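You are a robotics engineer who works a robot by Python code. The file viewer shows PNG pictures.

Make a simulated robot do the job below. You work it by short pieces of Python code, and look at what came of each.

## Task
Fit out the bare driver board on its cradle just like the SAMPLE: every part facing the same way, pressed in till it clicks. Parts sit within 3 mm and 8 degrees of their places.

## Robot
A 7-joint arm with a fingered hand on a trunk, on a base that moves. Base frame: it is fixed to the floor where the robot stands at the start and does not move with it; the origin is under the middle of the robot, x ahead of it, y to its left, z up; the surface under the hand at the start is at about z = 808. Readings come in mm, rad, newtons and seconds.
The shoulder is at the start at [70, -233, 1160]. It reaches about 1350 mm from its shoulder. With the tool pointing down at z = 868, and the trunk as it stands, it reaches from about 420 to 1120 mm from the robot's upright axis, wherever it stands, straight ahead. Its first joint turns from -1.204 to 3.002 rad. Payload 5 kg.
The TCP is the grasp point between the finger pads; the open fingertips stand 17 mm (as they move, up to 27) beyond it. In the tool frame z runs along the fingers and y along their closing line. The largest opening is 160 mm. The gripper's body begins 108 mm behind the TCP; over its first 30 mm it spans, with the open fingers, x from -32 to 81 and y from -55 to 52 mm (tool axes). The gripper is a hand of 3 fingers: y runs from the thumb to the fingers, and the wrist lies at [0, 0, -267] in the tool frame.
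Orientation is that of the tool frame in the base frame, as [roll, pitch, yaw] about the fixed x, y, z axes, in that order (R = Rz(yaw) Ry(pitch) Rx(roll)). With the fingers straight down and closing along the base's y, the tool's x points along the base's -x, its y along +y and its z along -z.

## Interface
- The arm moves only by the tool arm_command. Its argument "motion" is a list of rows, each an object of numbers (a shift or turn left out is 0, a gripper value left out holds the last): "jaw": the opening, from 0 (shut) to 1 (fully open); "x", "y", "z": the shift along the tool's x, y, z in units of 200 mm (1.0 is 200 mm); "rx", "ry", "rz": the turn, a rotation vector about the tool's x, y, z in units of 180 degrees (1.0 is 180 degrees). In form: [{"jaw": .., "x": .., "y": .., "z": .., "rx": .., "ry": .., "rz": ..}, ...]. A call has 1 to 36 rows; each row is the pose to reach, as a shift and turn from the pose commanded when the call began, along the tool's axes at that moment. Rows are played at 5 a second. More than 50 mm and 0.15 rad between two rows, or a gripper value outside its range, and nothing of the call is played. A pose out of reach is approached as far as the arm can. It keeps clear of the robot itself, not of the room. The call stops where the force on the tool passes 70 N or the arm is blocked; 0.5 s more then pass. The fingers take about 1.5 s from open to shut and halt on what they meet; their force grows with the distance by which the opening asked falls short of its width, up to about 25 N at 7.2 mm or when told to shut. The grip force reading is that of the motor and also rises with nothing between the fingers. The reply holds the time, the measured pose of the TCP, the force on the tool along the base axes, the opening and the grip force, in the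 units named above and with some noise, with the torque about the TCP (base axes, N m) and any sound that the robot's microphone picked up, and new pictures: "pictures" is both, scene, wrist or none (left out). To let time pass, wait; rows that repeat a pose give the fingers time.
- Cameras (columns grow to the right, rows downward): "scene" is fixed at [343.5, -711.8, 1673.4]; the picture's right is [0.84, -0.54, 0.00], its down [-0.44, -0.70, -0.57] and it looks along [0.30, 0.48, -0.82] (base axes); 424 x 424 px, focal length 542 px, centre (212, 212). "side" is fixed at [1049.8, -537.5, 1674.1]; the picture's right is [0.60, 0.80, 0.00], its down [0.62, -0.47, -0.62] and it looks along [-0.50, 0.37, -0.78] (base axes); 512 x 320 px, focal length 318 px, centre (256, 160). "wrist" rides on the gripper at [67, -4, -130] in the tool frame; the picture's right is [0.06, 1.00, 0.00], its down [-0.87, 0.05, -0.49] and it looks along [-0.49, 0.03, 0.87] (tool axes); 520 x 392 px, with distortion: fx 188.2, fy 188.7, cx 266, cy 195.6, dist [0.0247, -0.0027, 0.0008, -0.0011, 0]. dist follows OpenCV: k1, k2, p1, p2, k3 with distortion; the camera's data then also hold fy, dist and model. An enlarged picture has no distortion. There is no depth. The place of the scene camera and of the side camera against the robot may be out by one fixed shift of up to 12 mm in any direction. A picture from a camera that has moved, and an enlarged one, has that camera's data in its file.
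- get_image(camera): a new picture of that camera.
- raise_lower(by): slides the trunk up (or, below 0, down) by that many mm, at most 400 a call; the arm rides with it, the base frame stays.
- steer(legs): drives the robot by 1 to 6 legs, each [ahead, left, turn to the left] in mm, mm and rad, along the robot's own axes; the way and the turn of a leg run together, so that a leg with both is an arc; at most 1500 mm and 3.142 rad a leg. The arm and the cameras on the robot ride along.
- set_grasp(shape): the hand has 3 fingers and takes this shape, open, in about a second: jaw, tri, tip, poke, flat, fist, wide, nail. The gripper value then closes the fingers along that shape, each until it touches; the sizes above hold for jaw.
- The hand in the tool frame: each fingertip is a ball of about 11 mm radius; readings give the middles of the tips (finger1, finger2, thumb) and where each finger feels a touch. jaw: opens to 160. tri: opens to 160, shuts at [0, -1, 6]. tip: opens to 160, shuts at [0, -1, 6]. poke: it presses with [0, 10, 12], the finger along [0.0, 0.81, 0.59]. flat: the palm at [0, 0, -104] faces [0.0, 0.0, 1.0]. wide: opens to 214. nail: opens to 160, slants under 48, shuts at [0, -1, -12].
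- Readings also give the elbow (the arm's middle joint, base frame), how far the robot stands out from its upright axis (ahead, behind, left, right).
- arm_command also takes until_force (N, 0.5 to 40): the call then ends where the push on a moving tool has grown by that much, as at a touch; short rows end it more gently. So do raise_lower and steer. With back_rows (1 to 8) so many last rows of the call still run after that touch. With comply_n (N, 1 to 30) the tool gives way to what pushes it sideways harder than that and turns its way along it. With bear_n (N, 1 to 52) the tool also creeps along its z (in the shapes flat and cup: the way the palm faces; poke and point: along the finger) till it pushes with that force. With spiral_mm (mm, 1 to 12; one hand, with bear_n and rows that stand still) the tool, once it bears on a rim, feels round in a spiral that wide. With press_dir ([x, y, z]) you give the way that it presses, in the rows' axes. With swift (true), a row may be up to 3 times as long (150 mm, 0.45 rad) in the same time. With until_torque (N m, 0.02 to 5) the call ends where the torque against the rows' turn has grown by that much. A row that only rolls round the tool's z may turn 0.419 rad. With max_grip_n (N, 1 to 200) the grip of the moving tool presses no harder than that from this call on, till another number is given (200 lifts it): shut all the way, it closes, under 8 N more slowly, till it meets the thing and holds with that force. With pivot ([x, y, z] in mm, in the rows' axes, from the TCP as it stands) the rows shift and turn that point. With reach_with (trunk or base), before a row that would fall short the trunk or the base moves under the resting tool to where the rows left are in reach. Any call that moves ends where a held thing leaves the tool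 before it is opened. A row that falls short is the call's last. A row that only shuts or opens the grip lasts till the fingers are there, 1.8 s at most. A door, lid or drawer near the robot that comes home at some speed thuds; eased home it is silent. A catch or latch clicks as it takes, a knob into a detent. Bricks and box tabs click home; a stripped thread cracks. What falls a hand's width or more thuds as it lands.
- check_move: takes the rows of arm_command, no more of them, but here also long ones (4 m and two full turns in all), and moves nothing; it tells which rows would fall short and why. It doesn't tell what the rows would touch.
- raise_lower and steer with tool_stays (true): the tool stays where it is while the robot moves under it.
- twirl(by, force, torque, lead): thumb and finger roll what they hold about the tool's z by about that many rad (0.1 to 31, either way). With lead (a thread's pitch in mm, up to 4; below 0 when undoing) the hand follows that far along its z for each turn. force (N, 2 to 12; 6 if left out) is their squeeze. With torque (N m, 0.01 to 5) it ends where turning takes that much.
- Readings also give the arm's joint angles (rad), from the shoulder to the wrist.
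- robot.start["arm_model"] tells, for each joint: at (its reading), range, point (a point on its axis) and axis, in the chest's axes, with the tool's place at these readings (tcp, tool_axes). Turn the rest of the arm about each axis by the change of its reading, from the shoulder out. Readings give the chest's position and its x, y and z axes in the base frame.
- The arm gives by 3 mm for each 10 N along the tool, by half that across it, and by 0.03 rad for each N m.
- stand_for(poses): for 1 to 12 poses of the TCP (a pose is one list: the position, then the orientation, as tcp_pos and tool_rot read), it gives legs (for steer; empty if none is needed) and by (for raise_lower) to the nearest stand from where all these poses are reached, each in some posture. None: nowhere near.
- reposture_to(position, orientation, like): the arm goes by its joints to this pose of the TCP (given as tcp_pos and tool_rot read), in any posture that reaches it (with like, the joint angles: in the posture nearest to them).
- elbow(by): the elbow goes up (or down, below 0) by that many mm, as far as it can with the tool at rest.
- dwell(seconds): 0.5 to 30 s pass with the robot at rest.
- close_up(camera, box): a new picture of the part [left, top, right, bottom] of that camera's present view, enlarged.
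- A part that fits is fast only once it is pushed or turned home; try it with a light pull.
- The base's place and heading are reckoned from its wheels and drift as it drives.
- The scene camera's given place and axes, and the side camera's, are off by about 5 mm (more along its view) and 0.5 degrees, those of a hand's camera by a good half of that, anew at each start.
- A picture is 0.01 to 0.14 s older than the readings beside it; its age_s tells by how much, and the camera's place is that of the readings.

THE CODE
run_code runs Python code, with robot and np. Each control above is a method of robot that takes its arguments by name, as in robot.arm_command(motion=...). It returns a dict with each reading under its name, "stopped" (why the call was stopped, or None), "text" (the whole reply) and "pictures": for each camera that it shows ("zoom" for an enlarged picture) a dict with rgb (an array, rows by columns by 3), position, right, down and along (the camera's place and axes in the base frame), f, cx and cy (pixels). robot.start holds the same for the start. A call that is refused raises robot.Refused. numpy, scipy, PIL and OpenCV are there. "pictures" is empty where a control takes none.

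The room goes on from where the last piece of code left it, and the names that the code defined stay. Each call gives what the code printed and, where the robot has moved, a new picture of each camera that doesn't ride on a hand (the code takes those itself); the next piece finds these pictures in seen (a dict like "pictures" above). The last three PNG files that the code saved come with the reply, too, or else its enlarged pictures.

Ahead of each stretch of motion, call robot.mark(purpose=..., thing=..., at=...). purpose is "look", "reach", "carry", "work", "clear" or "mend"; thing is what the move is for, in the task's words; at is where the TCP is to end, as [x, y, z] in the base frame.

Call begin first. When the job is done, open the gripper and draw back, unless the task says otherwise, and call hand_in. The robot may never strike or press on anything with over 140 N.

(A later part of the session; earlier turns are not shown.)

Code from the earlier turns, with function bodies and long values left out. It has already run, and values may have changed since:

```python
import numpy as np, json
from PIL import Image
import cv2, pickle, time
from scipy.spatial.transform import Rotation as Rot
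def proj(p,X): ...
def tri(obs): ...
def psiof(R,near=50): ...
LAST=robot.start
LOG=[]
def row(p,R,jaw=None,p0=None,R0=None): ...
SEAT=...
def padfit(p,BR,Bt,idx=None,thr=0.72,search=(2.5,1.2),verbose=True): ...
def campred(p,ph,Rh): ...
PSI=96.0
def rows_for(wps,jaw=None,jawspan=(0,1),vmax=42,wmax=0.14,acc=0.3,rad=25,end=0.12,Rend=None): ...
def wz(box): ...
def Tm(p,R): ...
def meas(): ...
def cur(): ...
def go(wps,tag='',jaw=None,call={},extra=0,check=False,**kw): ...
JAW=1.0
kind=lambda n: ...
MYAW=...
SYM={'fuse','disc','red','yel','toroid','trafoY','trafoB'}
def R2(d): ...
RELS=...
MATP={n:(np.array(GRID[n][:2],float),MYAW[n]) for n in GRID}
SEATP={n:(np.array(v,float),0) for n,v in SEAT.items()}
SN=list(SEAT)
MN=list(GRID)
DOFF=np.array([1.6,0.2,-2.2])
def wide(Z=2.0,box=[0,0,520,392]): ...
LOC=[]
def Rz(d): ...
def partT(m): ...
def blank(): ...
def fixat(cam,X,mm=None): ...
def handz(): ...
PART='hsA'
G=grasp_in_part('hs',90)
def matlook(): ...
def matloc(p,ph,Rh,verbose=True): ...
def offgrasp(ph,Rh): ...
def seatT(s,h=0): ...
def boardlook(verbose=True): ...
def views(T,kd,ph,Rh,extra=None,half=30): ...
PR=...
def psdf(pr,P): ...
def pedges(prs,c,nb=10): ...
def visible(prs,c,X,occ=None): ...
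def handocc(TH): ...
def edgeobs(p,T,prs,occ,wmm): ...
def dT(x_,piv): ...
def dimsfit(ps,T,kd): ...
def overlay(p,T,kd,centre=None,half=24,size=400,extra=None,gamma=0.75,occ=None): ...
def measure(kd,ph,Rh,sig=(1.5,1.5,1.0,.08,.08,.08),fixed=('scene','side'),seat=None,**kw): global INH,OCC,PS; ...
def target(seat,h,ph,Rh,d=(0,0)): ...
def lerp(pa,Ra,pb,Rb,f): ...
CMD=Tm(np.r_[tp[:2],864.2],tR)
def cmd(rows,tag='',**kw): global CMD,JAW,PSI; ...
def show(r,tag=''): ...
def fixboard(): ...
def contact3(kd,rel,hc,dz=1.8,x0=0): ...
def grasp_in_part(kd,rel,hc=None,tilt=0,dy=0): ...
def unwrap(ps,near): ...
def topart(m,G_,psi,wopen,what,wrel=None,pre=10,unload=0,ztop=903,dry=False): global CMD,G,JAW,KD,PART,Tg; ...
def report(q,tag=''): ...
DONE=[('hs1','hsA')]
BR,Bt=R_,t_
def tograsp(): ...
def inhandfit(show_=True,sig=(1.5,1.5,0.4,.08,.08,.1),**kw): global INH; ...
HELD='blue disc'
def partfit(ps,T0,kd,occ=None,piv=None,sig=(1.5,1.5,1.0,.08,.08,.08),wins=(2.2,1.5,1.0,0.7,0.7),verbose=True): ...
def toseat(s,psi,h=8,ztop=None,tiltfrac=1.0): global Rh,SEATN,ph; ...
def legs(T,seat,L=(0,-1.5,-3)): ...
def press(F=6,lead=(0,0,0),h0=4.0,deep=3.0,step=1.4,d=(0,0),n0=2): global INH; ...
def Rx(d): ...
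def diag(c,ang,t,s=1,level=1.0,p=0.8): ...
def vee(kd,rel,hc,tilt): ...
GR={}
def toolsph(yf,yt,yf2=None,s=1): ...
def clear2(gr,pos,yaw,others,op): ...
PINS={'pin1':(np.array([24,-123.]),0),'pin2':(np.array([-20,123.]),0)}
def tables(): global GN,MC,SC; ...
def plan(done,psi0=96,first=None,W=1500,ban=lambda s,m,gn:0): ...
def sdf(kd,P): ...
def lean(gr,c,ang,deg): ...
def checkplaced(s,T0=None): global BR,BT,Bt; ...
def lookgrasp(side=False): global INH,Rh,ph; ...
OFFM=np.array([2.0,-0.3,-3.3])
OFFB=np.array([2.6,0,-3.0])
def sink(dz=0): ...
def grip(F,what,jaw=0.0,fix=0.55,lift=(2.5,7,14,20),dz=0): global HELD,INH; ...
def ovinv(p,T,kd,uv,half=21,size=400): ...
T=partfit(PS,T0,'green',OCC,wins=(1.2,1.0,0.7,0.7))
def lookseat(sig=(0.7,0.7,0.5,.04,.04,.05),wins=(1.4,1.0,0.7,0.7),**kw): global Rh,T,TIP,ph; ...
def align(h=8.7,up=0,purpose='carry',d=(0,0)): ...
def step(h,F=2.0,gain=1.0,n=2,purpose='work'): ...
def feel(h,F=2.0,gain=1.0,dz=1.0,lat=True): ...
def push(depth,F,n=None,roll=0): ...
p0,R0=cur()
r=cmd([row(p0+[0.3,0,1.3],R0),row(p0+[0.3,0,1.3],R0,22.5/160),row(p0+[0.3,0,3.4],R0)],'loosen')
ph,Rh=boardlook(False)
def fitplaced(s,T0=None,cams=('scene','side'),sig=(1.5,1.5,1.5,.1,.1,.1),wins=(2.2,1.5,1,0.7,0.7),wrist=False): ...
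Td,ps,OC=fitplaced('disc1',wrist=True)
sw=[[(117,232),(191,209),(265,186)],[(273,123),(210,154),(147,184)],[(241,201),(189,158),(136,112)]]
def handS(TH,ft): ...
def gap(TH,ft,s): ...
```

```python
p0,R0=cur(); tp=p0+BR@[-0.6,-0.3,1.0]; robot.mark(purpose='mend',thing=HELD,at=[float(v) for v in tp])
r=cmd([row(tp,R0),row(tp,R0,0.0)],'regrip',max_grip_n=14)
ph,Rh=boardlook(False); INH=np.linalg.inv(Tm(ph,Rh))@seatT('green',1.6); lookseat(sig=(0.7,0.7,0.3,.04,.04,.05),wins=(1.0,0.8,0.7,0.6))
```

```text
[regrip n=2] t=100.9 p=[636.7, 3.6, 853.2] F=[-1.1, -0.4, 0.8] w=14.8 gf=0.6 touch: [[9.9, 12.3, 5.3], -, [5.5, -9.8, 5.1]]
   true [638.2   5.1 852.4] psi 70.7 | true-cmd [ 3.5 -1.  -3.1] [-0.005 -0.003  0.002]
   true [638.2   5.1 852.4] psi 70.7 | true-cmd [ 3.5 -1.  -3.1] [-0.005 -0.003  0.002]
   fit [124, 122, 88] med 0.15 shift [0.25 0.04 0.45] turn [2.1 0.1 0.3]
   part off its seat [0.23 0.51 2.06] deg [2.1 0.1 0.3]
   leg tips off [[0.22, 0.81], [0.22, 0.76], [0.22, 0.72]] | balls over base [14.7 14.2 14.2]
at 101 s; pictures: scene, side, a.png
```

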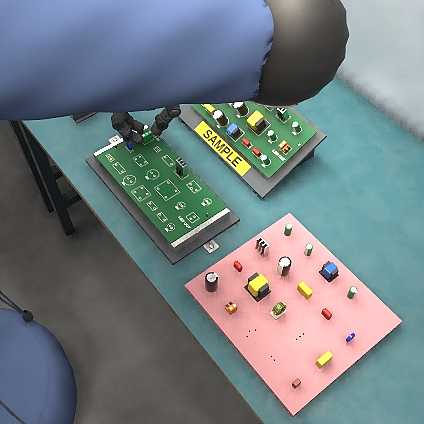

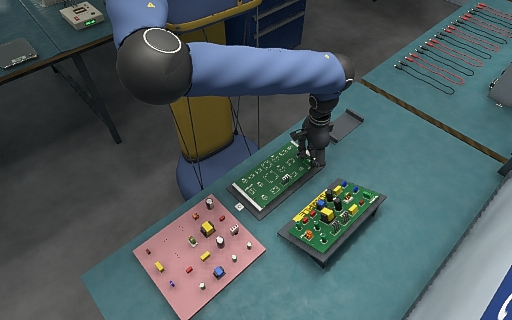

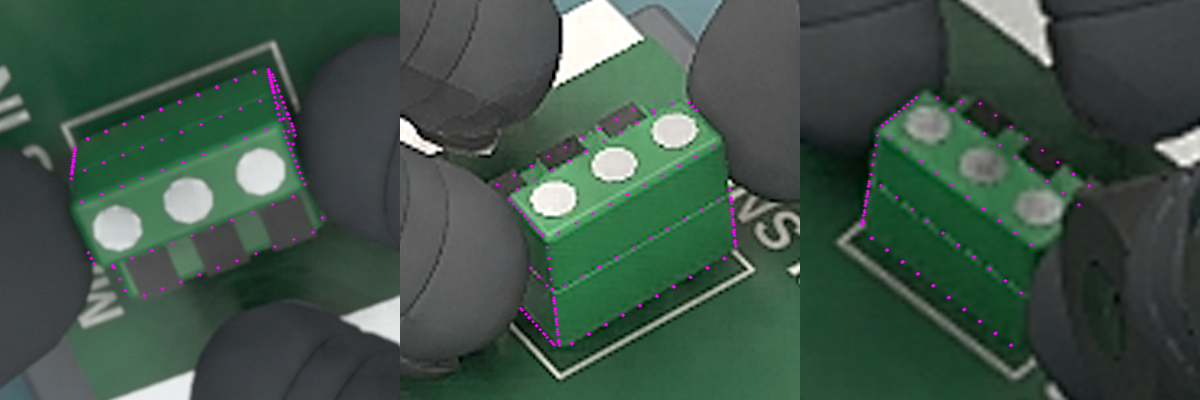

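```python
p0,R0=cur(); robot.mark(purpose='work',thing=HELD,at=[float(v) for v in p0-[0,0,2]])
r=cmd([row(p0,R0),row(p0,R0)]+[row(p0+[0,0.3,-d],R0) for d in (1,2.1,3.2,4.3,5.4,6.4)],'press',until_force=13)
ph,Rh=boardlook(False); INH=np.linalg.inv(Tm(ph,Rh))@seatT('green',0.5); lookseat(sig=(0.7,0.7,0.7,.04,.04,.05),wins=(1.0,0.8,0.7,0.6))
```

```text
[press n=8] t=102.8 p=[636.4, 4.9, 851.5] F=[2.3, -3.0, 7.2] w=12.5 gf=14.0 touch: [[12.0, 13.1, 4.4], -, [3.5, -8.9, 5.3]] | heard: snap
   true [638.6   5.4 848. ] psi 70.7 | true-cmd [ 3.9 -1.  -1.2] [-0.006 -0.004  0.002]
   true [638.6   5.4 848. ] psi 70.7 | true-cmd [ 3.9 -1.  -1.2] [-0.006 -0.004  0.002]
   fit [84, 96, 79] med 0.18 shift [-0.71 -0.18 -0.75] turn [-2.5 -0.7  0. ]
   part off its seat [-0.55 -0.74 -0.23] deg [-2.5 -0.7  0. ]
   leg tips off [[-0.46, -1.03], [-0.46, -1.04], [-0.46, -1.05]] | balls over base [13.1 16.4 15.3]
at 103 s; pictures: scene, side, a.png
```

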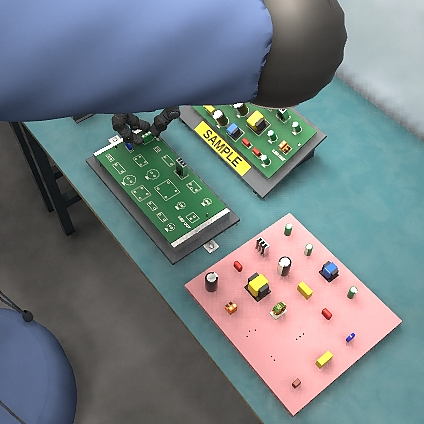

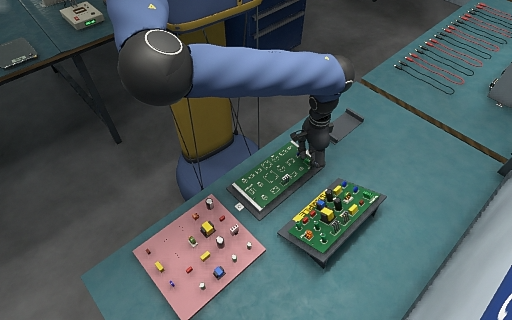

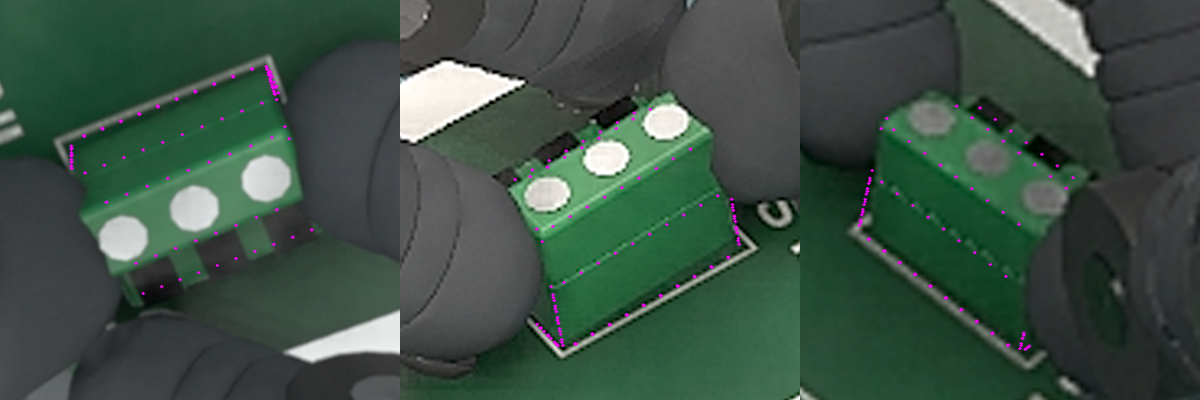

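```python
DONE.append(('green','green'))
oth={'green':SEATP['green'],'hs1':SEATP['hs1'],**PINS}
for h_ in (15.2,16):
  for s in (1,-1):
    for ang in (0,180):
        gr=diag([0,0,h_],ang,4.7,s,level=1); print(h_,ang,s,round(psiof(gr['G'][:3,:3],80)+6),{m:round(v,1) for m,v in clear2(gr,SEATP['disc1'][0],0,oth,3).items()})
  for rel in (90,75):
    gr=vee('disc',rel,h_,-3); print(h_,rel,{m:round(v,1) for m,v in clear2(gr,SEATP['disc1'][0],0,oth,3).items()})
blank()
```

```text
15.2 0 1 239 {'green': np.float64(1.9), 'pin2': np.float64(3.8)}
15.2 180 1 59 {'green': np.float64(-0.1), 'pin2': np.float64(5.9)}
15.2 0 -1 -47 {'green': np.float64(3.2), 'pin2': np.float64(3.4)}
15.2 180 -1 133 {'green': np.float64(0.6)}
15.2 90 {'green': np.float64(-0.2), 'pin2': np.float64(-1.1)}
15.2 75 {'green': np.float64(-0.1), 'pin2': np.float64(3.8)}
16 0 1 239 {'green': np.float64(2.4), 'pin2': np.float64(4.3)}
16 180 1 59 {'green': np.float64(0.4)}
16 0 -1 -47 {'green': np.float64(3.5), 'pin2': np.float64(4.0)}
16 180 -1 133 {'green': np.float64(0.6)}
16 90 {'green': np.float64(0.1), 'pin2': np.float64(-0.4)}
16 75 {'green': np.float64(-0.1), 'pin2': np.float64(4.2)}
at 103 s; pictures: z.png
```

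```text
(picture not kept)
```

```python
gr=diag([0,0,15.6],90,17.0,-1,level=1); print(clear2(gr,SEATP['disc1'][0],0,oth,4),gr['w'])
p0,R0=cur(); pu=p0+BR@[1.0,0,3.2]; robot.mark(purpose='clear',thing=HELD,at=[float(v) for v in pu+[0,0,25]])
r=cmd([row(pu,R0),row(pu,R0,22/160)],'let go')
Tg=seatT('disc1')@gr['G']; tg=Tg[:3,3]-OFFB; ps=psiof(Tg[:3,:3]); p0,R0=cur()
robot.mark(purpose='mend',thing='blue disc',at=[float(v) for v in tg])
r=go([(np.r_[p0[:2]+[1.5,0],886],PSI),(np.r_[tg[:2],886],ps),(tg,ps)],'to disc',rad=[(10,20),(20,10)],Rend=Tg[:3,:3],vmax=14,check=True,call=dict())
ph,Rh=boardlook(False); offgrasp(ph,Rh)
Tq,ps_,OC=fitplaced('green',wins=(0.9,0.7,0.6),sig=(.7,.7,.7,.04,.04,.05))
Image.fromarray(np.hstack([overlay(campred(handz(),ph,Rh),seatT('disc1'),'disc',half=28)]+[overlay(p_,seatT('green'),'green',half=20) for p_ in ps_])).save('a.png')
```

```text
{'pin2': np.float64(4.231748987572772)} 11.632432862970493
[let go n=2] t=104.2 p=[636.8, 5.6, 851.8] F=[0.7, -0.6, 0.2] w=21.5 gf=0.1 
[to disc n=13] t=107.1 p=[583.4, -7.8, 853.4] F=[-0.1, -0.1, 0.3] w=23.3 gf=0.1 
   true [585.2  -8.2 851. ] psi 29.9 | true-cmd [ 2.1 -0.8 -2.7] [ 0.001 -0.006  0.001]
   hand off the grasp (tool axes) [ 0.83 -0.46 -0.36] [ 0.002 -0.005 -0.001]
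   fit [169] med 0.13 shift [0.68 0.52 0.  ] turn [-0.  -0.8  0.6]
   green: off [0.9 0.5 0. ] deg [-0.  -0.8  0.6]
at 107 s; pictures: scene, side, a.png
```

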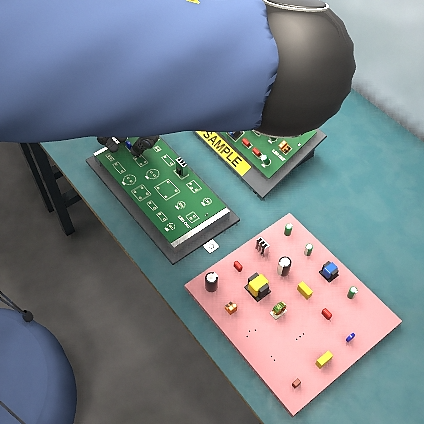

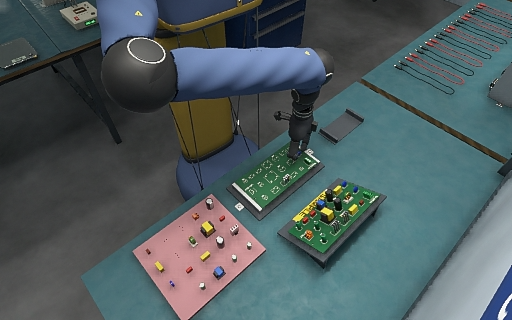

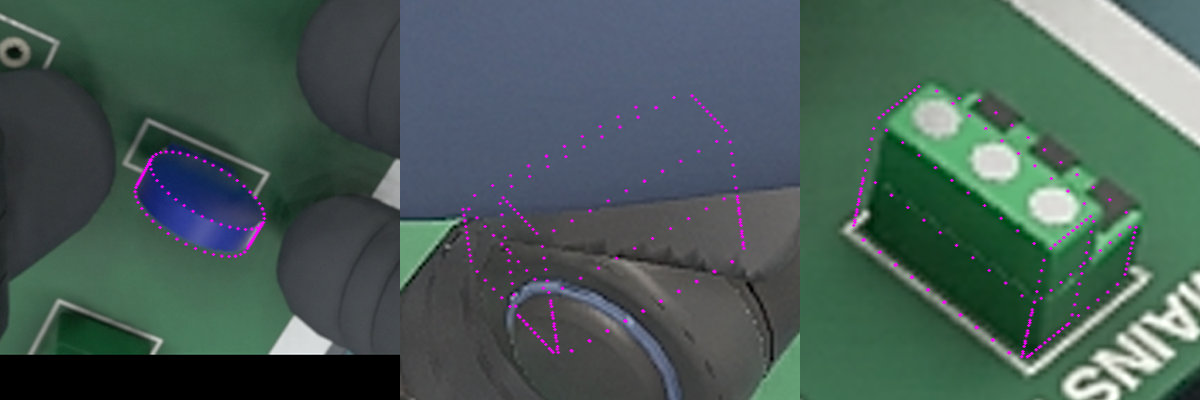

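```python
import io,contextlib
def quiet(f,*a,**k_):
    with contextlib.redirect_stdout(io.StringIO()): return f(*a,**k_)
R_,t_=quiet(fixboard); BR,Bt=R_,t_; BT=Tm(Bt,BR); print(np.round(Bt,2))
p0,R0=cur(); pg=p0+R0@[-0.6,0,0.3]; robot.mark(purpose='work',thing='blue disc',at=[float(v) for v in pg+[0,0,3]])
r=cmd([row(pg,R0),row(pg,R0,0.0),row(pg,R0),row(pg+[0,0,1.7],R0),row(pg+[0,0,3.2],R0)],'light pull',max_grip_n=8)
R_,t_=quiet(fixboard); print('board rise at the disc',np.round((t_+R_@[0,104,0])-(Bt+BR@[0,104,0]),2))
p=wide(3.0,[130,0,410,330]); pm,Rm=meas(); q,I_,U=padfit(campred(p,pm+DOFF,Rm),R_,t_,verbose=False); ph,Rh=report(q)
Image.fromarray(overlay(campred(handz(),ph,Rh),Tm(t_,R_)@Tm([0,104,0],np.eye(3)),'disc',half=22)).save('a.png')
```

```text
[ 603.75 -105.86  830.08]
[light pull n=5] t=109.0 p=[585.2, -8.0, 856.8] F=[0.4, -0.1, 1.3] w=6.5 gf=4.9 touch: [-, [-11.5, 9.3, 7.8], [-4.1, -7.2, 6.6]]
board rise at the disc [-0.04  0.03  0.  ]
   true [586.   -7.5 853.5] psi 30.0 | true-cmd [ 2.4 -0.4 -3. ] [ 0.001 -0.007  0.002]
at 109 s; pictures: scene, side, a.png
```

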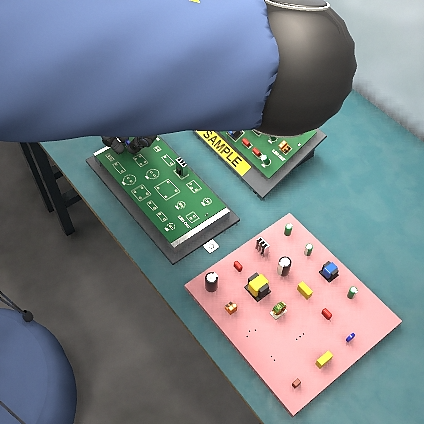

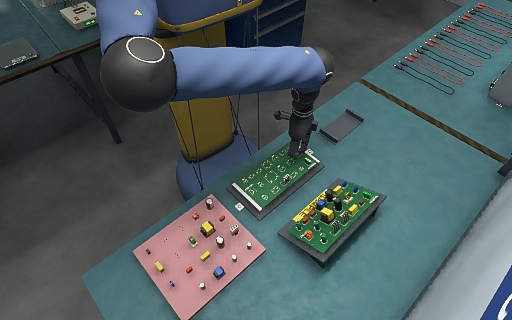

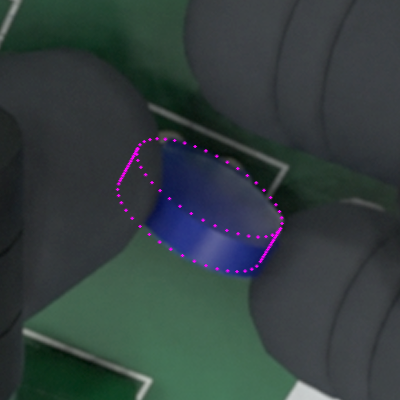

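```python
SEATN='disc1'; KD='disc'; HELD='blue disc'
INH=np.linalg.inv(Tm(ph,Rh))@seatT('disc1',2.3); lookseat(sig=(1,1,1.2,.01,.08,.08),wins=(1.6,1.2,0.8,0.7),fixed=('side',)); print(LAST['fingertips'])
```

```text
true [586.   -7.5 853.5] psi 30.0 | true-cmd [ 2.4 -0.4 -3. ] [ 0.001 -0.007  0.002]
   fit [35, 19] med 0.26 shift [-1.01 -0.16  0.48] turn [-0.  -0.1 -3. ]
   part off its seat [-0.96 -0.2   2.77] deg [-0.  -0.1 -3. ]
   leg tips off [[-0.76, -0.2], [-1.15, -0.19]] | balls over base [16.4 15.4 14.5]
[[15.2, 7.9, 4.8], [-14.7, 15.8, 6.4], [-0.1, -16.4, 5.6]]
at 109 s; pictures: a.png
```

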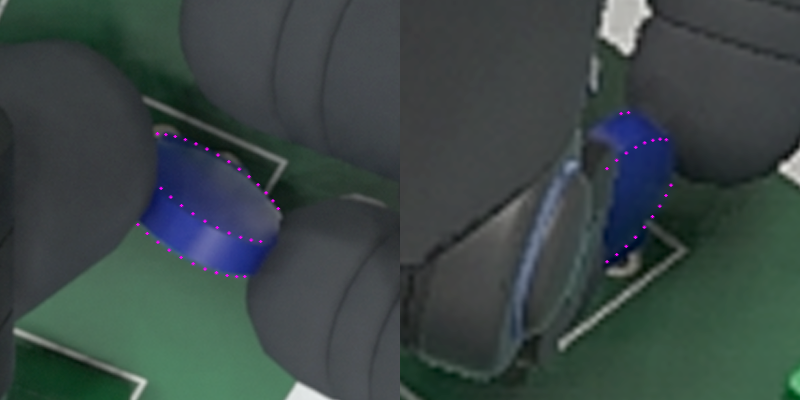

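```python
p0,R0=cur(); d=BR@[0.7,0.1,0]; Rn=Rz(1.5)@R0; robot.mark(purpose='mend',thing='blue disc',at=[float(v) for v in p0-[0,0,3]])
r=cmd([row(p0+d*.5+[0,0,1.5],R0),row(p0+d+[0,0,2.4],Rn)]+[row(p0+d+[0,0,z_],Rn) for z_ in (1,-0.6,-2.1,-3.4,-4.6,-5.8)],'press again',until_force=12)
ph,Rh=boardlook(False); INH=np.linalg.inv(Tm(ph,Rh))@seatT('disc1',0.3); lookseat(sig=(1,1,0.7,.01,.08,.08),wins=(1.2,0.8,0.7),fixed=('side',))
```

```text
[press again n=8] t=110.9 p=[585.8, -8.4, 851.9] F=[0.5, -0.9, 7.8] w=3.8 gf=8.2 touch: [-, [-11.8, 9.0, 7.8], [-3.1, -6.9, 8.0]] | heard: snap
   true [586.9  -7.7 850. ] psi 31.2 | true-cmd [ 2.6 -0.8 -0.7] [ 0.003 -0.006 -0.002]
   true [586.9  -7.7 850. ] psi 31.2 | true-cmd [ 2.6 -0.8 -0.7] [ 0.004 -0.006 -0.002]
   fit [30, 13] med 0.18 shift [-0.07 -0.09 -0.01] turn [-0.  -0.  -0.7]
   part off its seat [-0.06 -0.09  0.3 ] deg [ 0.  -0.  -0.7]
   leg tips off [[-0.01, -0.09], [-0.1, -0.09]] | balls over base [15.9 14.4 14.6]
at 111 s; pictures: scene, side, a.png
```

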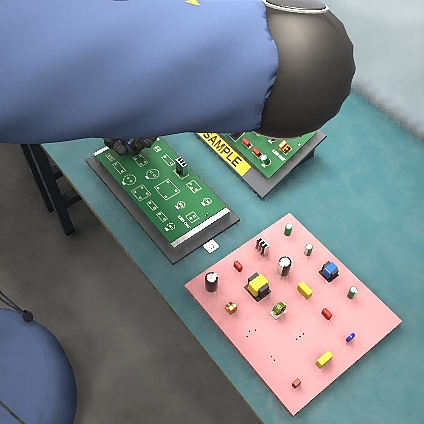

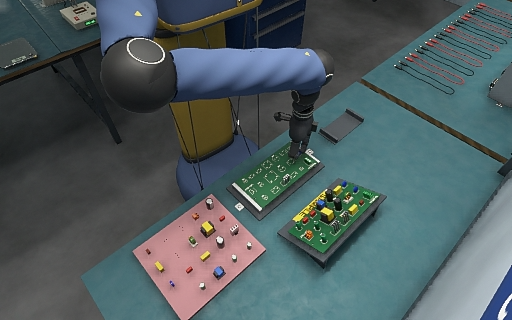

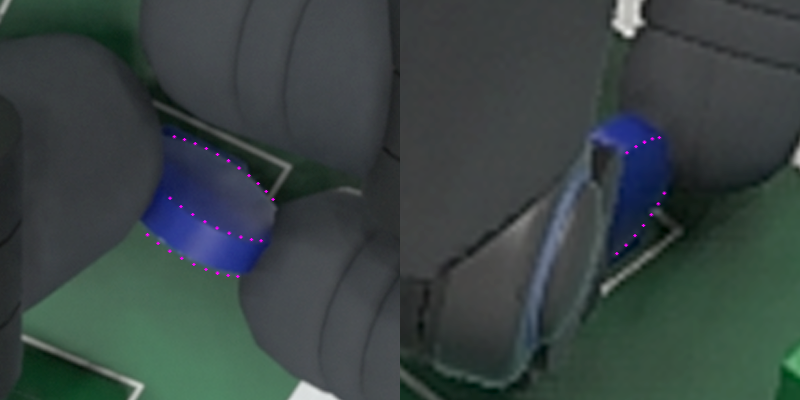

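```python
def handsph(yf,yt,hc):
    S=[]
    def cap(a,b,r0,r1,n=7):
        for t in np.linspace(0,1,n): S.append([*(np.array(a)*(1-t)+np.array(b)*t),r0*(1-t)+r1*t])
    for x_ in (15,-15):
        cap((x_,yf,hc),(x_,yf+19,hc+18.6),10,10.7); cap((x_,yf+19,hc+18.6),(x_,yf+36,hc+55),10.7,12); S.append([x_,yf+19,hc+18.6,12.3]); cap((x_-4,yf+3,hc-11),(x_+4,yf+3,hc-11),2,2,2); cap((x_-4.5,yf+10,hc-5.5),(x_+4.5,yf+10,hc-5.5),2,2,2)
    cap((0,yt,hc+1.6),(0,yt-12,hc+24.5),11.7,12.3); cap((0,yt-12,hc+24.5),(0,yt-35,hc+61),12.3,15); S.append([0,yt-12,hc+24.5,14]); cap((-5,yt-4.5,hc-11.2),(5,yt-4.5,hc-11.2),2,2,2); cap((-6,yt-11,hc-4),(6,yt-11,hc-4),2,2,2)
    return np.array(S)
def clear2(gr,pos,yaw,others,op):
    S=np.vstack([toolsph(gr['yf']+op,gr['yt']-op),toolsph(gr['yf'],gr['yt'],min(gr['yf']-4,5) if gr['diag'] and gr['w']<5 else (gr['yf']-4 if gr['diag'] else None),gr['diag'])]); P=S[:,:3]@gr['G'][:3,:3].T+gr['G'][:3,3]; P[:,:2]=P[:,:2]@R2(yaw).T+pos; out={}
    for n,(ps_,yw) in others.items():
        Q=P.copy(); Q[:,:2]=(P[:,:2]-ps_)@R2(yw); v=(sdf(kind(n),Q)-S[:,3]).min()
        if v<7: out[n]=float(v)
    return out
# more variants: slide the grip along the part, higher grips
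for kd,hc,tl in [('yel',16,-2.5),('hs',27,-4),('toroid',17,-3),('trafoY',25,-2),('trafoB',18.5,-2.5),('sm',20.5,-4.5),('big',30,-2.8)]:
    for rel in RELS[kd]: GR[kd,f'v{rel}']=vee(kd,rel,hc,tl)
for s in (1,-1):
    for ang in (0,180):
        GR['orange',f'd{ang}_{s}']=diag([0,3.0,15.4],ang,15,s); GR['yel',f'd{ang}_{s}']=diag([0,0,16],ang,10.8,s); GR['disc',f'd{ang}_{s}']=diag([0,0,14.8],ang,4.7,s,level=0.8)
        GR['red',f'd{ang}_{s}']=diag([0,0,13.9],ang,8.6,s,level=0); GR['fuse',f'd{ang}_{s}']=diag([0,0,13.9],ang,7.9,s,level=0)
    for ang in (90,270):
        GR['red',f'd{ang}_{s}']=diag([0,0,13.9],ang,17.6,s,level=0); GR['fuse',f'd{ang}_{s}']=diag([0,0,13.9],ang,11.8,s,level=0); GR['yel',f'd{ang}_{s}']=diag([0,0,16],ang,25.8,s)
tables()
pen=lambda c: max(0,7-c)**2*0.08+max(0,3.0-c)*3+max(0,1.0-c)*10
BAN=lambda s,m,gn:1.0*(s=='fuse' and gn[0]=='v')+0.8*(kind(s)=='yel' and gn[0]=='d')
def plan(done,psi0=96,first=None,W=1500,ban=BAN):
    beam=[(0,frozenset([d[0] for d in done]+['pin1','pin2']),frozenset(d[1] for d in done),psi0,())]
    def scost(s,gn,fs):
        gr=GR[kind(s),gn]; rel=gr['rel']; lo=-94+SEAT[s][1]*0.1; pp=6+rel
        if pp>243+SEAT[s][1]*0.1 or pp<lo+8: return 1e3,0
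        cs=min([v+(2 if m[:3]=='pin' else 0) for m,v in SC[s,gn].items() if m in fs]+[7])
        return pen(cs)+(1.0 if pp<lo+25 else 0)+(0.15 if (rel+.5)%90>1 and not gr['diag'] else 0)+(0.7 if gr['diag']<0 else 0),cs
    for step in range(19-len(done)):
        nxt={}; memo={}
        for c,fs,um,ps,hist in beam:
            for s in SN:
                if s in fs or (step==0 and first and kind(s)!=first and s!=first): continue
                kd=kind(s)
                if (s,fs) not in memo: memo[s,fs]=sorted([(scost(s,gn,fs),gn) for gn in GN[kd]])[:10]
                for (c1,cs),gn in memo[s,fs]:
                    rel=GR[kd,gn]['rel']
                    if cs<-1 or c1>500: continue
                    for m in MN:
                        if m in um or kind(m)!=kd: continue
                        for fl in ((0,180) if kd in SYM else (0,)):
                            cm=min([v for o,v in MC[m,gn,fl].items() if o not in um],default=7)
                            for pp in (6+MYAW[m]+fl+rel+k_ for k_ in (-720,-360,0,360)):
                                if not -100<=pp<=192: continue
                                cc=c+c1+pen(min(7,cm+1.5))+(max(0,abs(pp-ps)-60)+max(0,abs(pp-6-rel)-60))/150+ban(s,m,gn); key=(fs|{s},um|{m})
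                                if key not in nxt or nxt[key][0]>cc: nxt[key]=(cc,*key,6+rel,hist+((s,m,gn,fl,round(pp),round(6+rel),round(cm,1),round(cs,1)),))
        hc_={}
        def h(fs):
            if fs not in hc_: hc_[fs]=sum(min(scost(s,gn,fs)[0] for gn in GN[kind(s)]) for s in SN if s not in fs)
            return hc_[fs]
        beam=sorted(nxt.values(),key=lambda b:b[0]+h(b[1]))[:W]
    return beam[0]
t=time.time(); b=plan(DONE,31,W=4000); print(round(time.time()-t),b[0])
for h_ in b[4]: print(*h_, round(GR[kind(h_[0]),h_[2]]['w'],1))
blank()
```

```text
24 8.985039416775596
red2 redB v90 0 96 96 7 7 2.1
red1 redA d180_1 0 64 64 6.1 7 2.2
trafoB trafoB v90 0 96 96 7 7 15.1
sm2 smC v-30 0 156 -24 7 7 -0.6
hs2 hsB v90 0 -84 96 7 7 7.9
fuse fuse d0_1 180 154 244 7 7 1.3
trafoY trafoY v180 0 186 186 5.6 4.8 29.6
yel1 yelA v90 0 186 96 7 7 8.1
big1 bigB v60 0 66 66 7 6.4 12.8
toroid toroid v90 180 6 96 7 7 7.1
big2 bigA v-45 0 141 -39 7 4.5 12.8
yel2 yelB d0_-1 0 -55 -55 7 3.3 4.7
orange orange d180_-1 0 -59 121 7 7 9.4
sm1 smB v90 0 96 96 7 7 -0.6
sm3 smA v0 0 96 6 7 6.0 -0.6
disc2 discB d180_1 180 -31 59 7 7 -2.6
at 111 s; pictures: z.png
```

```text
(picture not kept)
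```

```python
def topart(m,G_,psi,wopen,what,wrel=None,pre=10,shift=(0,0),ztop=903,fl=0):
    global PART,G,Tg,KD,CMD,JAW,FLIP
    PART=m; KD=kind(m); G=G_; FLIP=fl
    if fl: MYAW[m]=MYAW[m]+fl; MATP[m]=(MATP[m][0],MYAW[m])
    Tg=partT(m)@G; tg=Tg[:3,3]-OFFM+[0,0,pre]; ps=psiof(Tg[:3,:3],psi); assert abs(ps-psi)<45,(ps,psi)
    def mk(p0): return rows_for([(np.r_[p0[:2],max(ztop,p0[2]+14)],PSI),(np.r_[tg[:2],max(897,tg[2]+20)],ps),(tg,ps)],jaw=wopen/160 if abs(wopen/160-JAW)>3.2/160 else None,jawspan=(0.35,0.7),rad=[(12,70),(70,20)],Rend=Tg[:3,:3],acc=0.25,end=0.1)
    t=robot.check_move(motion=mk(cur()[0]))['text']; assert t.startswith('every row'),t
    if wrel is not None:
        p0,R0=cur(); pu=p0+BR@[*shift,0]*0.5+[0,0,max(0,0.24*LAST['ft_force'][2])]
        robot.mark(purpose='clear',thing=HELD,at=[float(v) for v in pu]); r=cmd([row(pu,R0,wrel/160),row(pu+BR@[*shift,0]*0.5+[0,0,0.3],R0,wrel/160)],'let go')
        if 'pop' in r['text']: raise RuntimeError('pop')
        if 'touch' in r['text'] and r['finger_force']>0.5: raise RuntimeError('still gripping')
    robot.mark(purpose='reach',thing=what,at=[float(v) for v in tg-[0,0,pre]])
    r=cmd(mk(cur()[0]),'to '+m)
    if 'pop' in r['text']: print('!!!!!!!! POP')
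    return lookgrasp()
def matgap(gr,m,fl=0):
    used={d[1] for d in DONE}; return {k_:round(v,1) for k_,v in clear2(gr,MATP[m][0],MYAW[m]+fl,{o:v for o,v in MATP.items() if o!=m and o not in used},4).items()}
def seatgap(gr,s,op=3):
    return {k_:round(v,1) for k_,v in clear2(gr,SEATP[s][0],0,{**{d[0]:SEATP[d[0]] for d in DONE},**PINS},op).items()}
gr=diag([0,0,13.7],180,8.6,1,level=0); print(matgap(gr,'redB'),seatgap(gr,'red2'))
topart('redB',gr['G'],64,12,'red capacitor on the mat',wrel=21)
checkplaced('disc1')
```

```text
{'yelB': -0.4} {}
[let go n=2] t=111.7 p=[584.5, -8.1, 852.5] F=[-0.1, -0.4, 2.5] w=13.3 gf=0.0 touch: [-, -, [2.6, -19.6, 17.9]]
[to redB n=18] t=116.4 p=[713.2, -490.1, 843.4] F=[0.0, 0.2, 0.1] w=13.3 gf=0.0 
   mat edges [18 55 43 58] rms 0.075
   true [ 713.7 -488.6  841. ] psi 64.6 | true-cmd [ 1.8 -0.1 -3. ] [0.    0.001 0.001]
   hand off the grasp (tool axes) [ -0.12   0.26 -10.32] [-0.001  0.    -0.001]
   placed disc1: off [-0.4 -0.2  0.1] deg [-0.   1.4 -1.7] | board [ 603.7 -105.7  830.1] 6.04
at 116 s; pictures: scene, side, a.png
```

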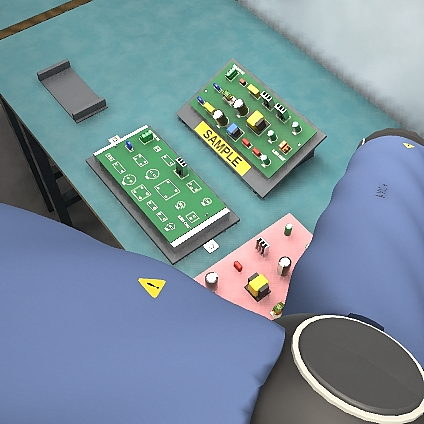

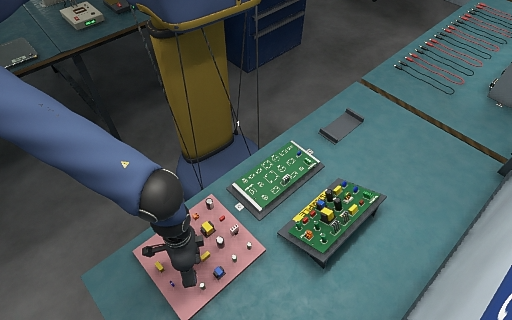

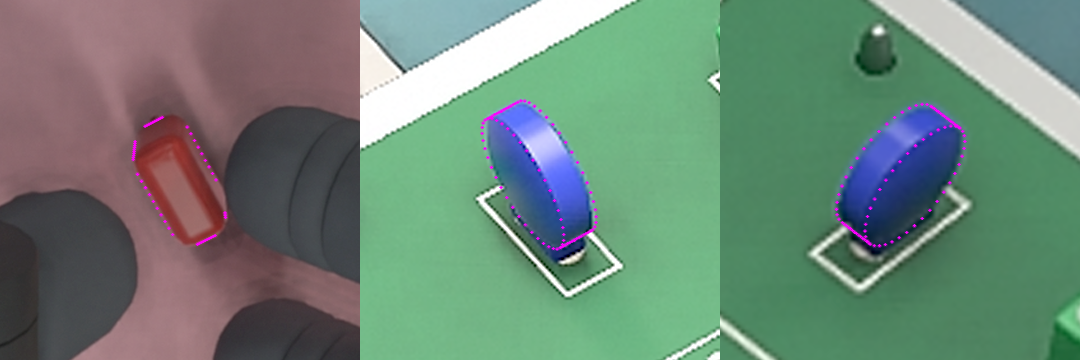

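```python
gr=vee('red',90,12.9,0); print(matgap(gr,'redB'),seatgap(gr,'red2'),gr['w'])
G=gr['G']; Tg=partT(PART)@G; tp,tR=tograsp(); p0,R0=cur()
robot.mark(purpose='reach',thing='red capacitor on the mat',at=[float(v) for v in tp])
rows=[]
for f,zz in ((0.1,10.3),(0.3,10.2),(0.53,9.8),(0.76,9),(0.93,7.5),(1,5.5),(1,4)):
    pp,RR=lerp(p0,R0,tp,tR,f); pp[2]=tp[2]+zz; rows.append(row(pp,RR))
r=cmd(rows,'turn'); lookgrasp()
```

```text
{} {} 2.100000000003728
[turn n=7] t=118.0 p=[711.4, -497.6, 836.7] F=[0.3, 0.1, -0.6] w=13.3 gf=0.1 
   mat edges [42 26 70 34] rms 0.08
   true [ 712.6 -496.9  836.7] psi 95.9 | true-cmd [ 2.1 -1.1 -1. ] [ 0.001  0.001 -0.002]
   hand off the grasp (tool axes) [ 1.05 -0.21 -5.97] [-0.    -0.001  0.002]
at 118 s; pictures: scene, side, a.png
```

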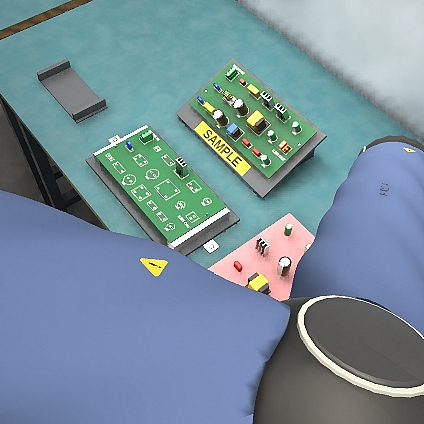

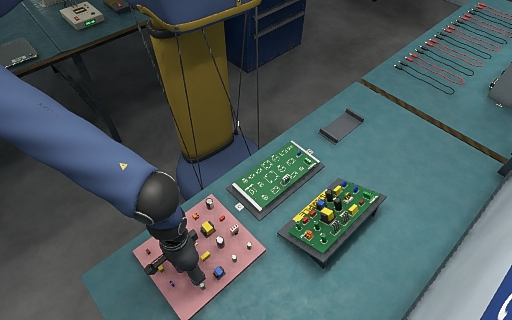

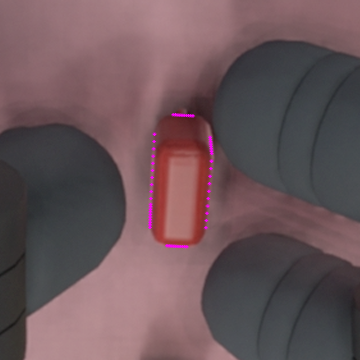

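```python
def tograsp():
    p0,R0=cur(); D=Tg[:3,:3]@Rh.T; return p0+(Tg[:3,3]-ph), (D@R0 if np.linalg.norm(Rot.from_matrix(D).as_rotvec())>0.02 else R0)
sink(dz=0.3)
```

```text
[sink n=3] t=119.1 p=[712.0, -495.6, 832.3] F=[0.0, 0.4, 5.2] w=13.3 gf=0.1 touch: [-, [-12.3, 15.0, 18.2], [3.9, -20.1, 18.8]]
   mat edges [40 26 70 35] rms 0.075
   true [ 712.4 -495.   830.3] psi 95.8 | true-cmd [ 2.3 -0.2 -1.7] [ 0.002  0.    -0.003]
   hand off the grasp (tool axes) [-0.89 -0.28  0.4 ] [ 0.001 -0.002  0.004]
at 119 s; pictures: scene, side, a.png
```

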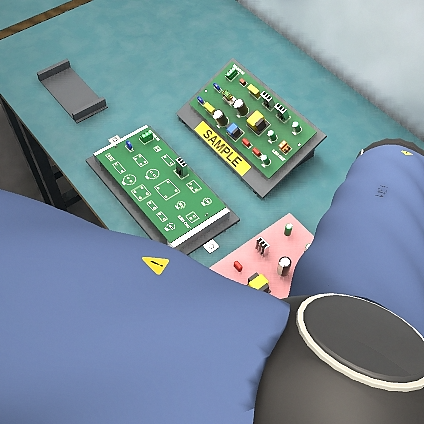

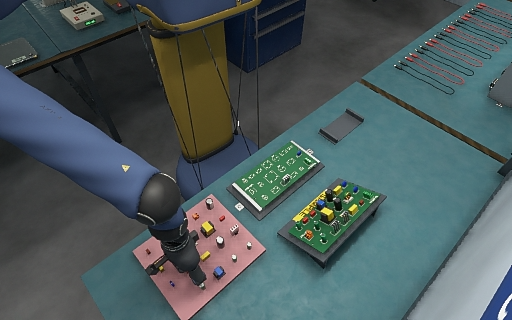

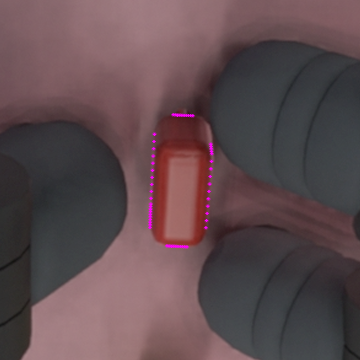

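```python
Q=np.array([l['joint angles'] for t,l in LOG]); CHs=np.array([l['chest position'] for t,l in LOG]); PM=np.array([l['tcp_pos'] for t,l in LOG])
locd={tuple(np.round(l[5],1)):l for l in LOC}
for i in range(len(LOG)-30,len(LOG)):
    l=locd.get(tuple(np.round(PM[i],1)))
    print(f'{LOG[i][0][:13]:13s}',' '.join(f'{int(round(v*1000)):5d}' for v in Q[i]-Q[i-1]),'dz',round(CHs[i,2]-CHs[i-1,2],1),'' if l is None else (np.round(l[1]-l[3],1),np.round(Rot.from_matrix(l[2]@l[4].T).as_rotvec()*1000)), LOG[i][1]['ft_force'][2])
blank()
```

```text
to discA n=16    25   677   -90    29   120   -61  -686 dz -2.1 (array([ 1.8, -0. , -3.6]), array([-5.,  4., -1.])) 0.0
down n=7        -18     2     1    -9    23    -2   -12 dz 0.0 (array([ 2.2, -0.7, -3.2]), array([-2.,  2., -2.])) 0.3
close n=2         0     0     2     2     0    -1     2 dz 0.1 (array([ 2.4, -0.1, -3. ]), array([ 1., -0., -3.])) 3.5
lift n=4         25    17    16    23   -38     8     9 dz -0.1  0.3
carry n=18     -105  -839   148    -2  -151   -10   940 dz 0.5 (array([ 2.4,  0.3, -3.8]), array([ 1., -8.,  4.])) 0.3
press n=7       -26     9    23   -23   -10    10   154 dz 0.1 (array([ 2.6,  0. , -0. ]), array([ 1., -5.,  0.])) 5.0
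press on n=3      0    -2    -7    16     3   -43    21 dz -0.5 (array([3.4, 0.1, 2.1]), array([ 7.,  6., -2.])) 12.7
let go n=2        0     2     2     2     0     2    -2 dz 0.8  6.2
to green n=18    78   745   -95  -185   161   240  -839 dz -0.5 (array([ 2. , -0.9, -3. ]), array([-2.,  2., -1.])) 0.4
sink n=3        -17    -4     2   -11    19     2    -7 dz 0.1 (array([ 2. , -0.1, -2.1]), array([ 2.,  2., -2.])) 2.8
close* n=2        0     2     0     0     4    -3    -2 dz -0.1 (array([ 2.7,  0.3, -2.4]), array([ 2., -3., -2.])) 3.4
lift n=4         21    12    14    21   -33     7     7 dz 0.0  0.5
carry n=18      -89  -691   124   117   -60  -189   852 dz 0.8 (array([ 2.6, -0.7, -3.4]), array([ 7., -2.,  3.])) -0.3
press n=8         0   -19    -9     7   -19   -42    42 dz -0.2 (array([ 2.5, -1.2, -3. ]), array([ 2., -0.,  1.])) -0.5
align n=3        10   -44    -8   -10   -52   -10    61 dz 0.2 (array([ 2.7, -0.7, -2. ]), array([ 1., -2.,  1.])) -0.6
step n=2         -5     9     0     5     8   -11     5 dz 0.0 (array([ 1.8,  0.1, -2.4]), array([ 5., -1., -3.])) 0.5
feel n=4         -2     0    -2    -5     6     4   -23 dz -0.1 (array([ 2.6, -0.3, -1.5]), array([-1., -3.,  0.])) -0.7
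feel n=4          0   -17    -7    -9   -18    -9    16 dz 0.1 (array([ 1.8,  0.2, -1.9]), array([ 1., -1.,  5.])) 0.3
push n=5         -1     0     5   -10    -3    21    -9 dz -0.2 (array([ 2.7,  0.3, -2.7]), array([-7., -5.,  3.])) 2.3
loosen n=3        3     1     2     1    -2     4     0 dz 0.1 (array([ 2.9, -0.5, -3.1]), array([-5., -3.,  2.])) -0.7
regrip n=2        0     4     2     4    -2     0     0 dz 0.1 (array([ 3.5, -1. , -3.1]), array([-5., -3.,  2.])) 0.8
press n=8        -5    -4    -2    -9     2    -4    -5 dz 0.1 (array([ 3.9, -1. , -1.2]), array([-6., -4.,  2.])) 7.2
let go n=2        2     0     2     2     0     2     2 dz -0.1  0.2
to disc n=13    -16    49    -2   133    -2   -60   783 dz -1.6 (array([ 2.1, -0.8, -2.7]), array([ 1., -6.,  1.])) 0.3
light pull n=     3     2     2     3    -2     2     0 dz 0.0 (array([ 2.4, -0.4, -3. ]), array([ 1., -7.,  2.])) 1.3
press again n    -5     0     0    -9     6     0   -31 dz 0.2 (array([ 2.6, -0.8, -0.7]), array([ 4., -6., -2.])) 7.8
let go n=2        0    -2     0     2    -2     0     2 dz -0.2  2.5
to redB n=18    117   588  -149  -302   150   197 -1447 dz 5.4 (array([ 1.8, -0.1, -3. ]), array([0., 1., 1.])) 0.1
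turn n=7         49    -8   -87    -2    47    28  -543 dz -3.1 (array([ 2.1, -1.1, -1. ]), array([ 1.,  1., -2.])) -0.6
sink n=3         -9    -4     2    -5     9    -3     2 dz -0.1 (array([ 2.3, -0.2, -1.7]), array([ 2.,  0., -3.])) 5.2
at 119 s; pictures: z.png
```

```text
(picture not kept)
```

```python
p0,R0=cur(); tp=p0+[0,-0.5,0.9]
r=cmd([row(tp,R0)],'centre'); lookgrasp()
```

```text
[centre n=1] t=119.6 p=[712.5, -495.5, 832.5] F=[0.1, 0.3, 4.6] w=11.9 gf=0.0 touch: [-, -, [3.2, -19.2, 18.7]]
   mat edges [40 26 70 35] rms 0.07
   true [ 713.  -494.9  830.5] psi 95.8 | true-cmd [ 2.9  0.4 -2.4] [ 0.002 -0.002 -0.003]
   hand off the grasp (tool axes) [-0.9  -0.89  0.2 ] [ 0.003 -0.002  0.004]
at 120 s; pictures: scene, side, a.png
```

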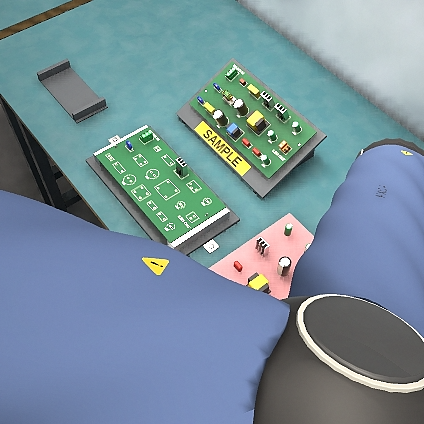

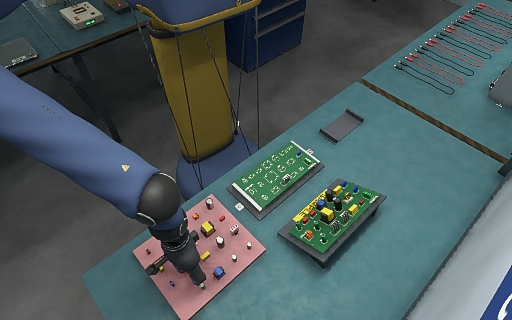

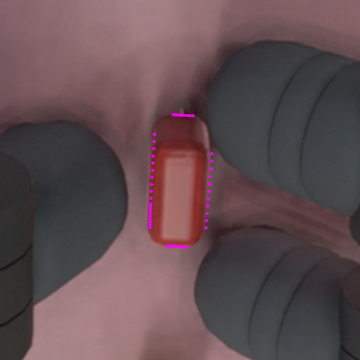

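```python
p0,R0=cur(); tp=p0+[0,-0.2,1.1]; HELD='red capacitor'
r=cmd([row(tp,R0),row(tp,R0,0.0)],'close',max_grip_n=5); print(r['fingertips'])
ph,Rh=matlook(); offgrasp(ph,Rh); INH=np.linalg.inv(Tm(ph,Rh))@partT(PART); a1=inhandfit(sig=(1,1,0.2,.05,.05,.1))
Image.fromarray(a1).save('a.png')
```

```text
[close n=2] t=120.7 p=[712.4, -495.3, 834.0] F=[-0.3, 0.6, 2.1] w=2.1 gf=5.4 touch: [[10.9, 6.5, 9.3], [-9.4, 5.9, 6.2], [1.2, -5.7, 7.9]]
[[14.6, 11.4, 6.4], [-14.8, 11.4, 7.6], [-0.8, -12.6, 4.9]]
   mat edges [38 26 70 36] rms 0.075
   true [ 712.4 -495.9  831.5] psi 95.8 | true-cmd [ 2.3 -0.5 -2.6] [ 0.002 -0.001 -0.003]
   hand off the grasp (tool axes) [ 0.07 -0.19 -0.74] [ 0.002 -0.002  0.004]
   fit [27] med 0.05 shift [ 0.73 -0.08 -0.  ] turn [ 0.2 -1.1 -0.1]
at 121 s; pictures: scene, side, a.png
```

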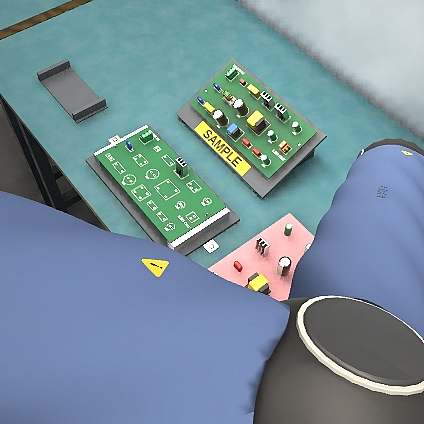

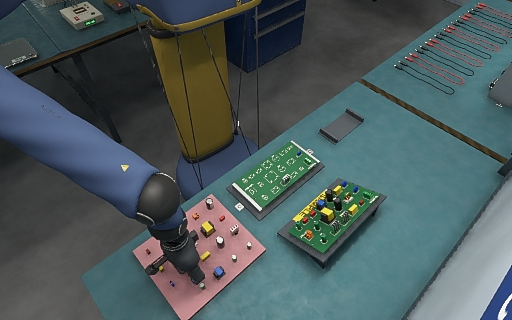

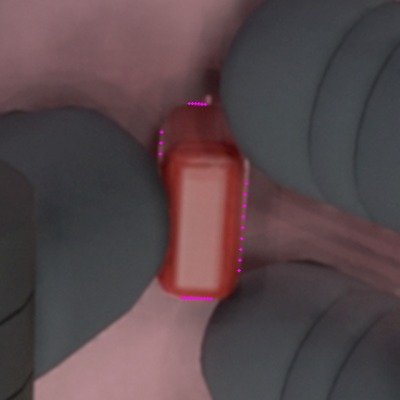

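```python
PR['red']=[('b',[-4.4,4.4,-8.9,8.9,0.5,15.0],2.6),('b',[-2.3,2.3,-6.8,6.8,14.9,15.0],0)]
a1=inhandfit(sig=(1,1,0.2,.05,.05,.1),wins=(1,0.7,0.7))
p0,R0=cur(); robot.mark(purpose='carry',thing=HELD,at=[568,-184,850])
r=cmd([row(p0+[0,0,d],R0) for d in (2.5,7,14,20)],'lift'); print(r['fingertips'])
a2=inhandfit(sig=(1,1,0.4,.08,.1,.12),wins=(1.6,1,0.7,0.7)); Image.fromarray(np.hstack([a1,a2])).save('a.png')
```

```text
fit [104] med 0.08 shift [ 0.03 -0.06 -0.03] turn [0.  0.1 1.4]
[lift n=4] t=122.0 p=[711.0, -496.7, 852.0] F=[0.3, 0.0, -0.4] w=2.5 gf=4.6 touch: [[9.3, 5.7, 5.3], [-8.2, 6.7, 5.6], [-0.5, -2.8, 5.2]]
[[14.6, 11.4, 6.4], [-14.8, 11.4, 7.6], [-0.8, -12.6, 4.9]]
   fit [116] med 0.1 shift [-0.04  0.24 -0.  ] turn [0.6 3.5 1.5]
at 122 s; pictures: scene, side, a.png
```

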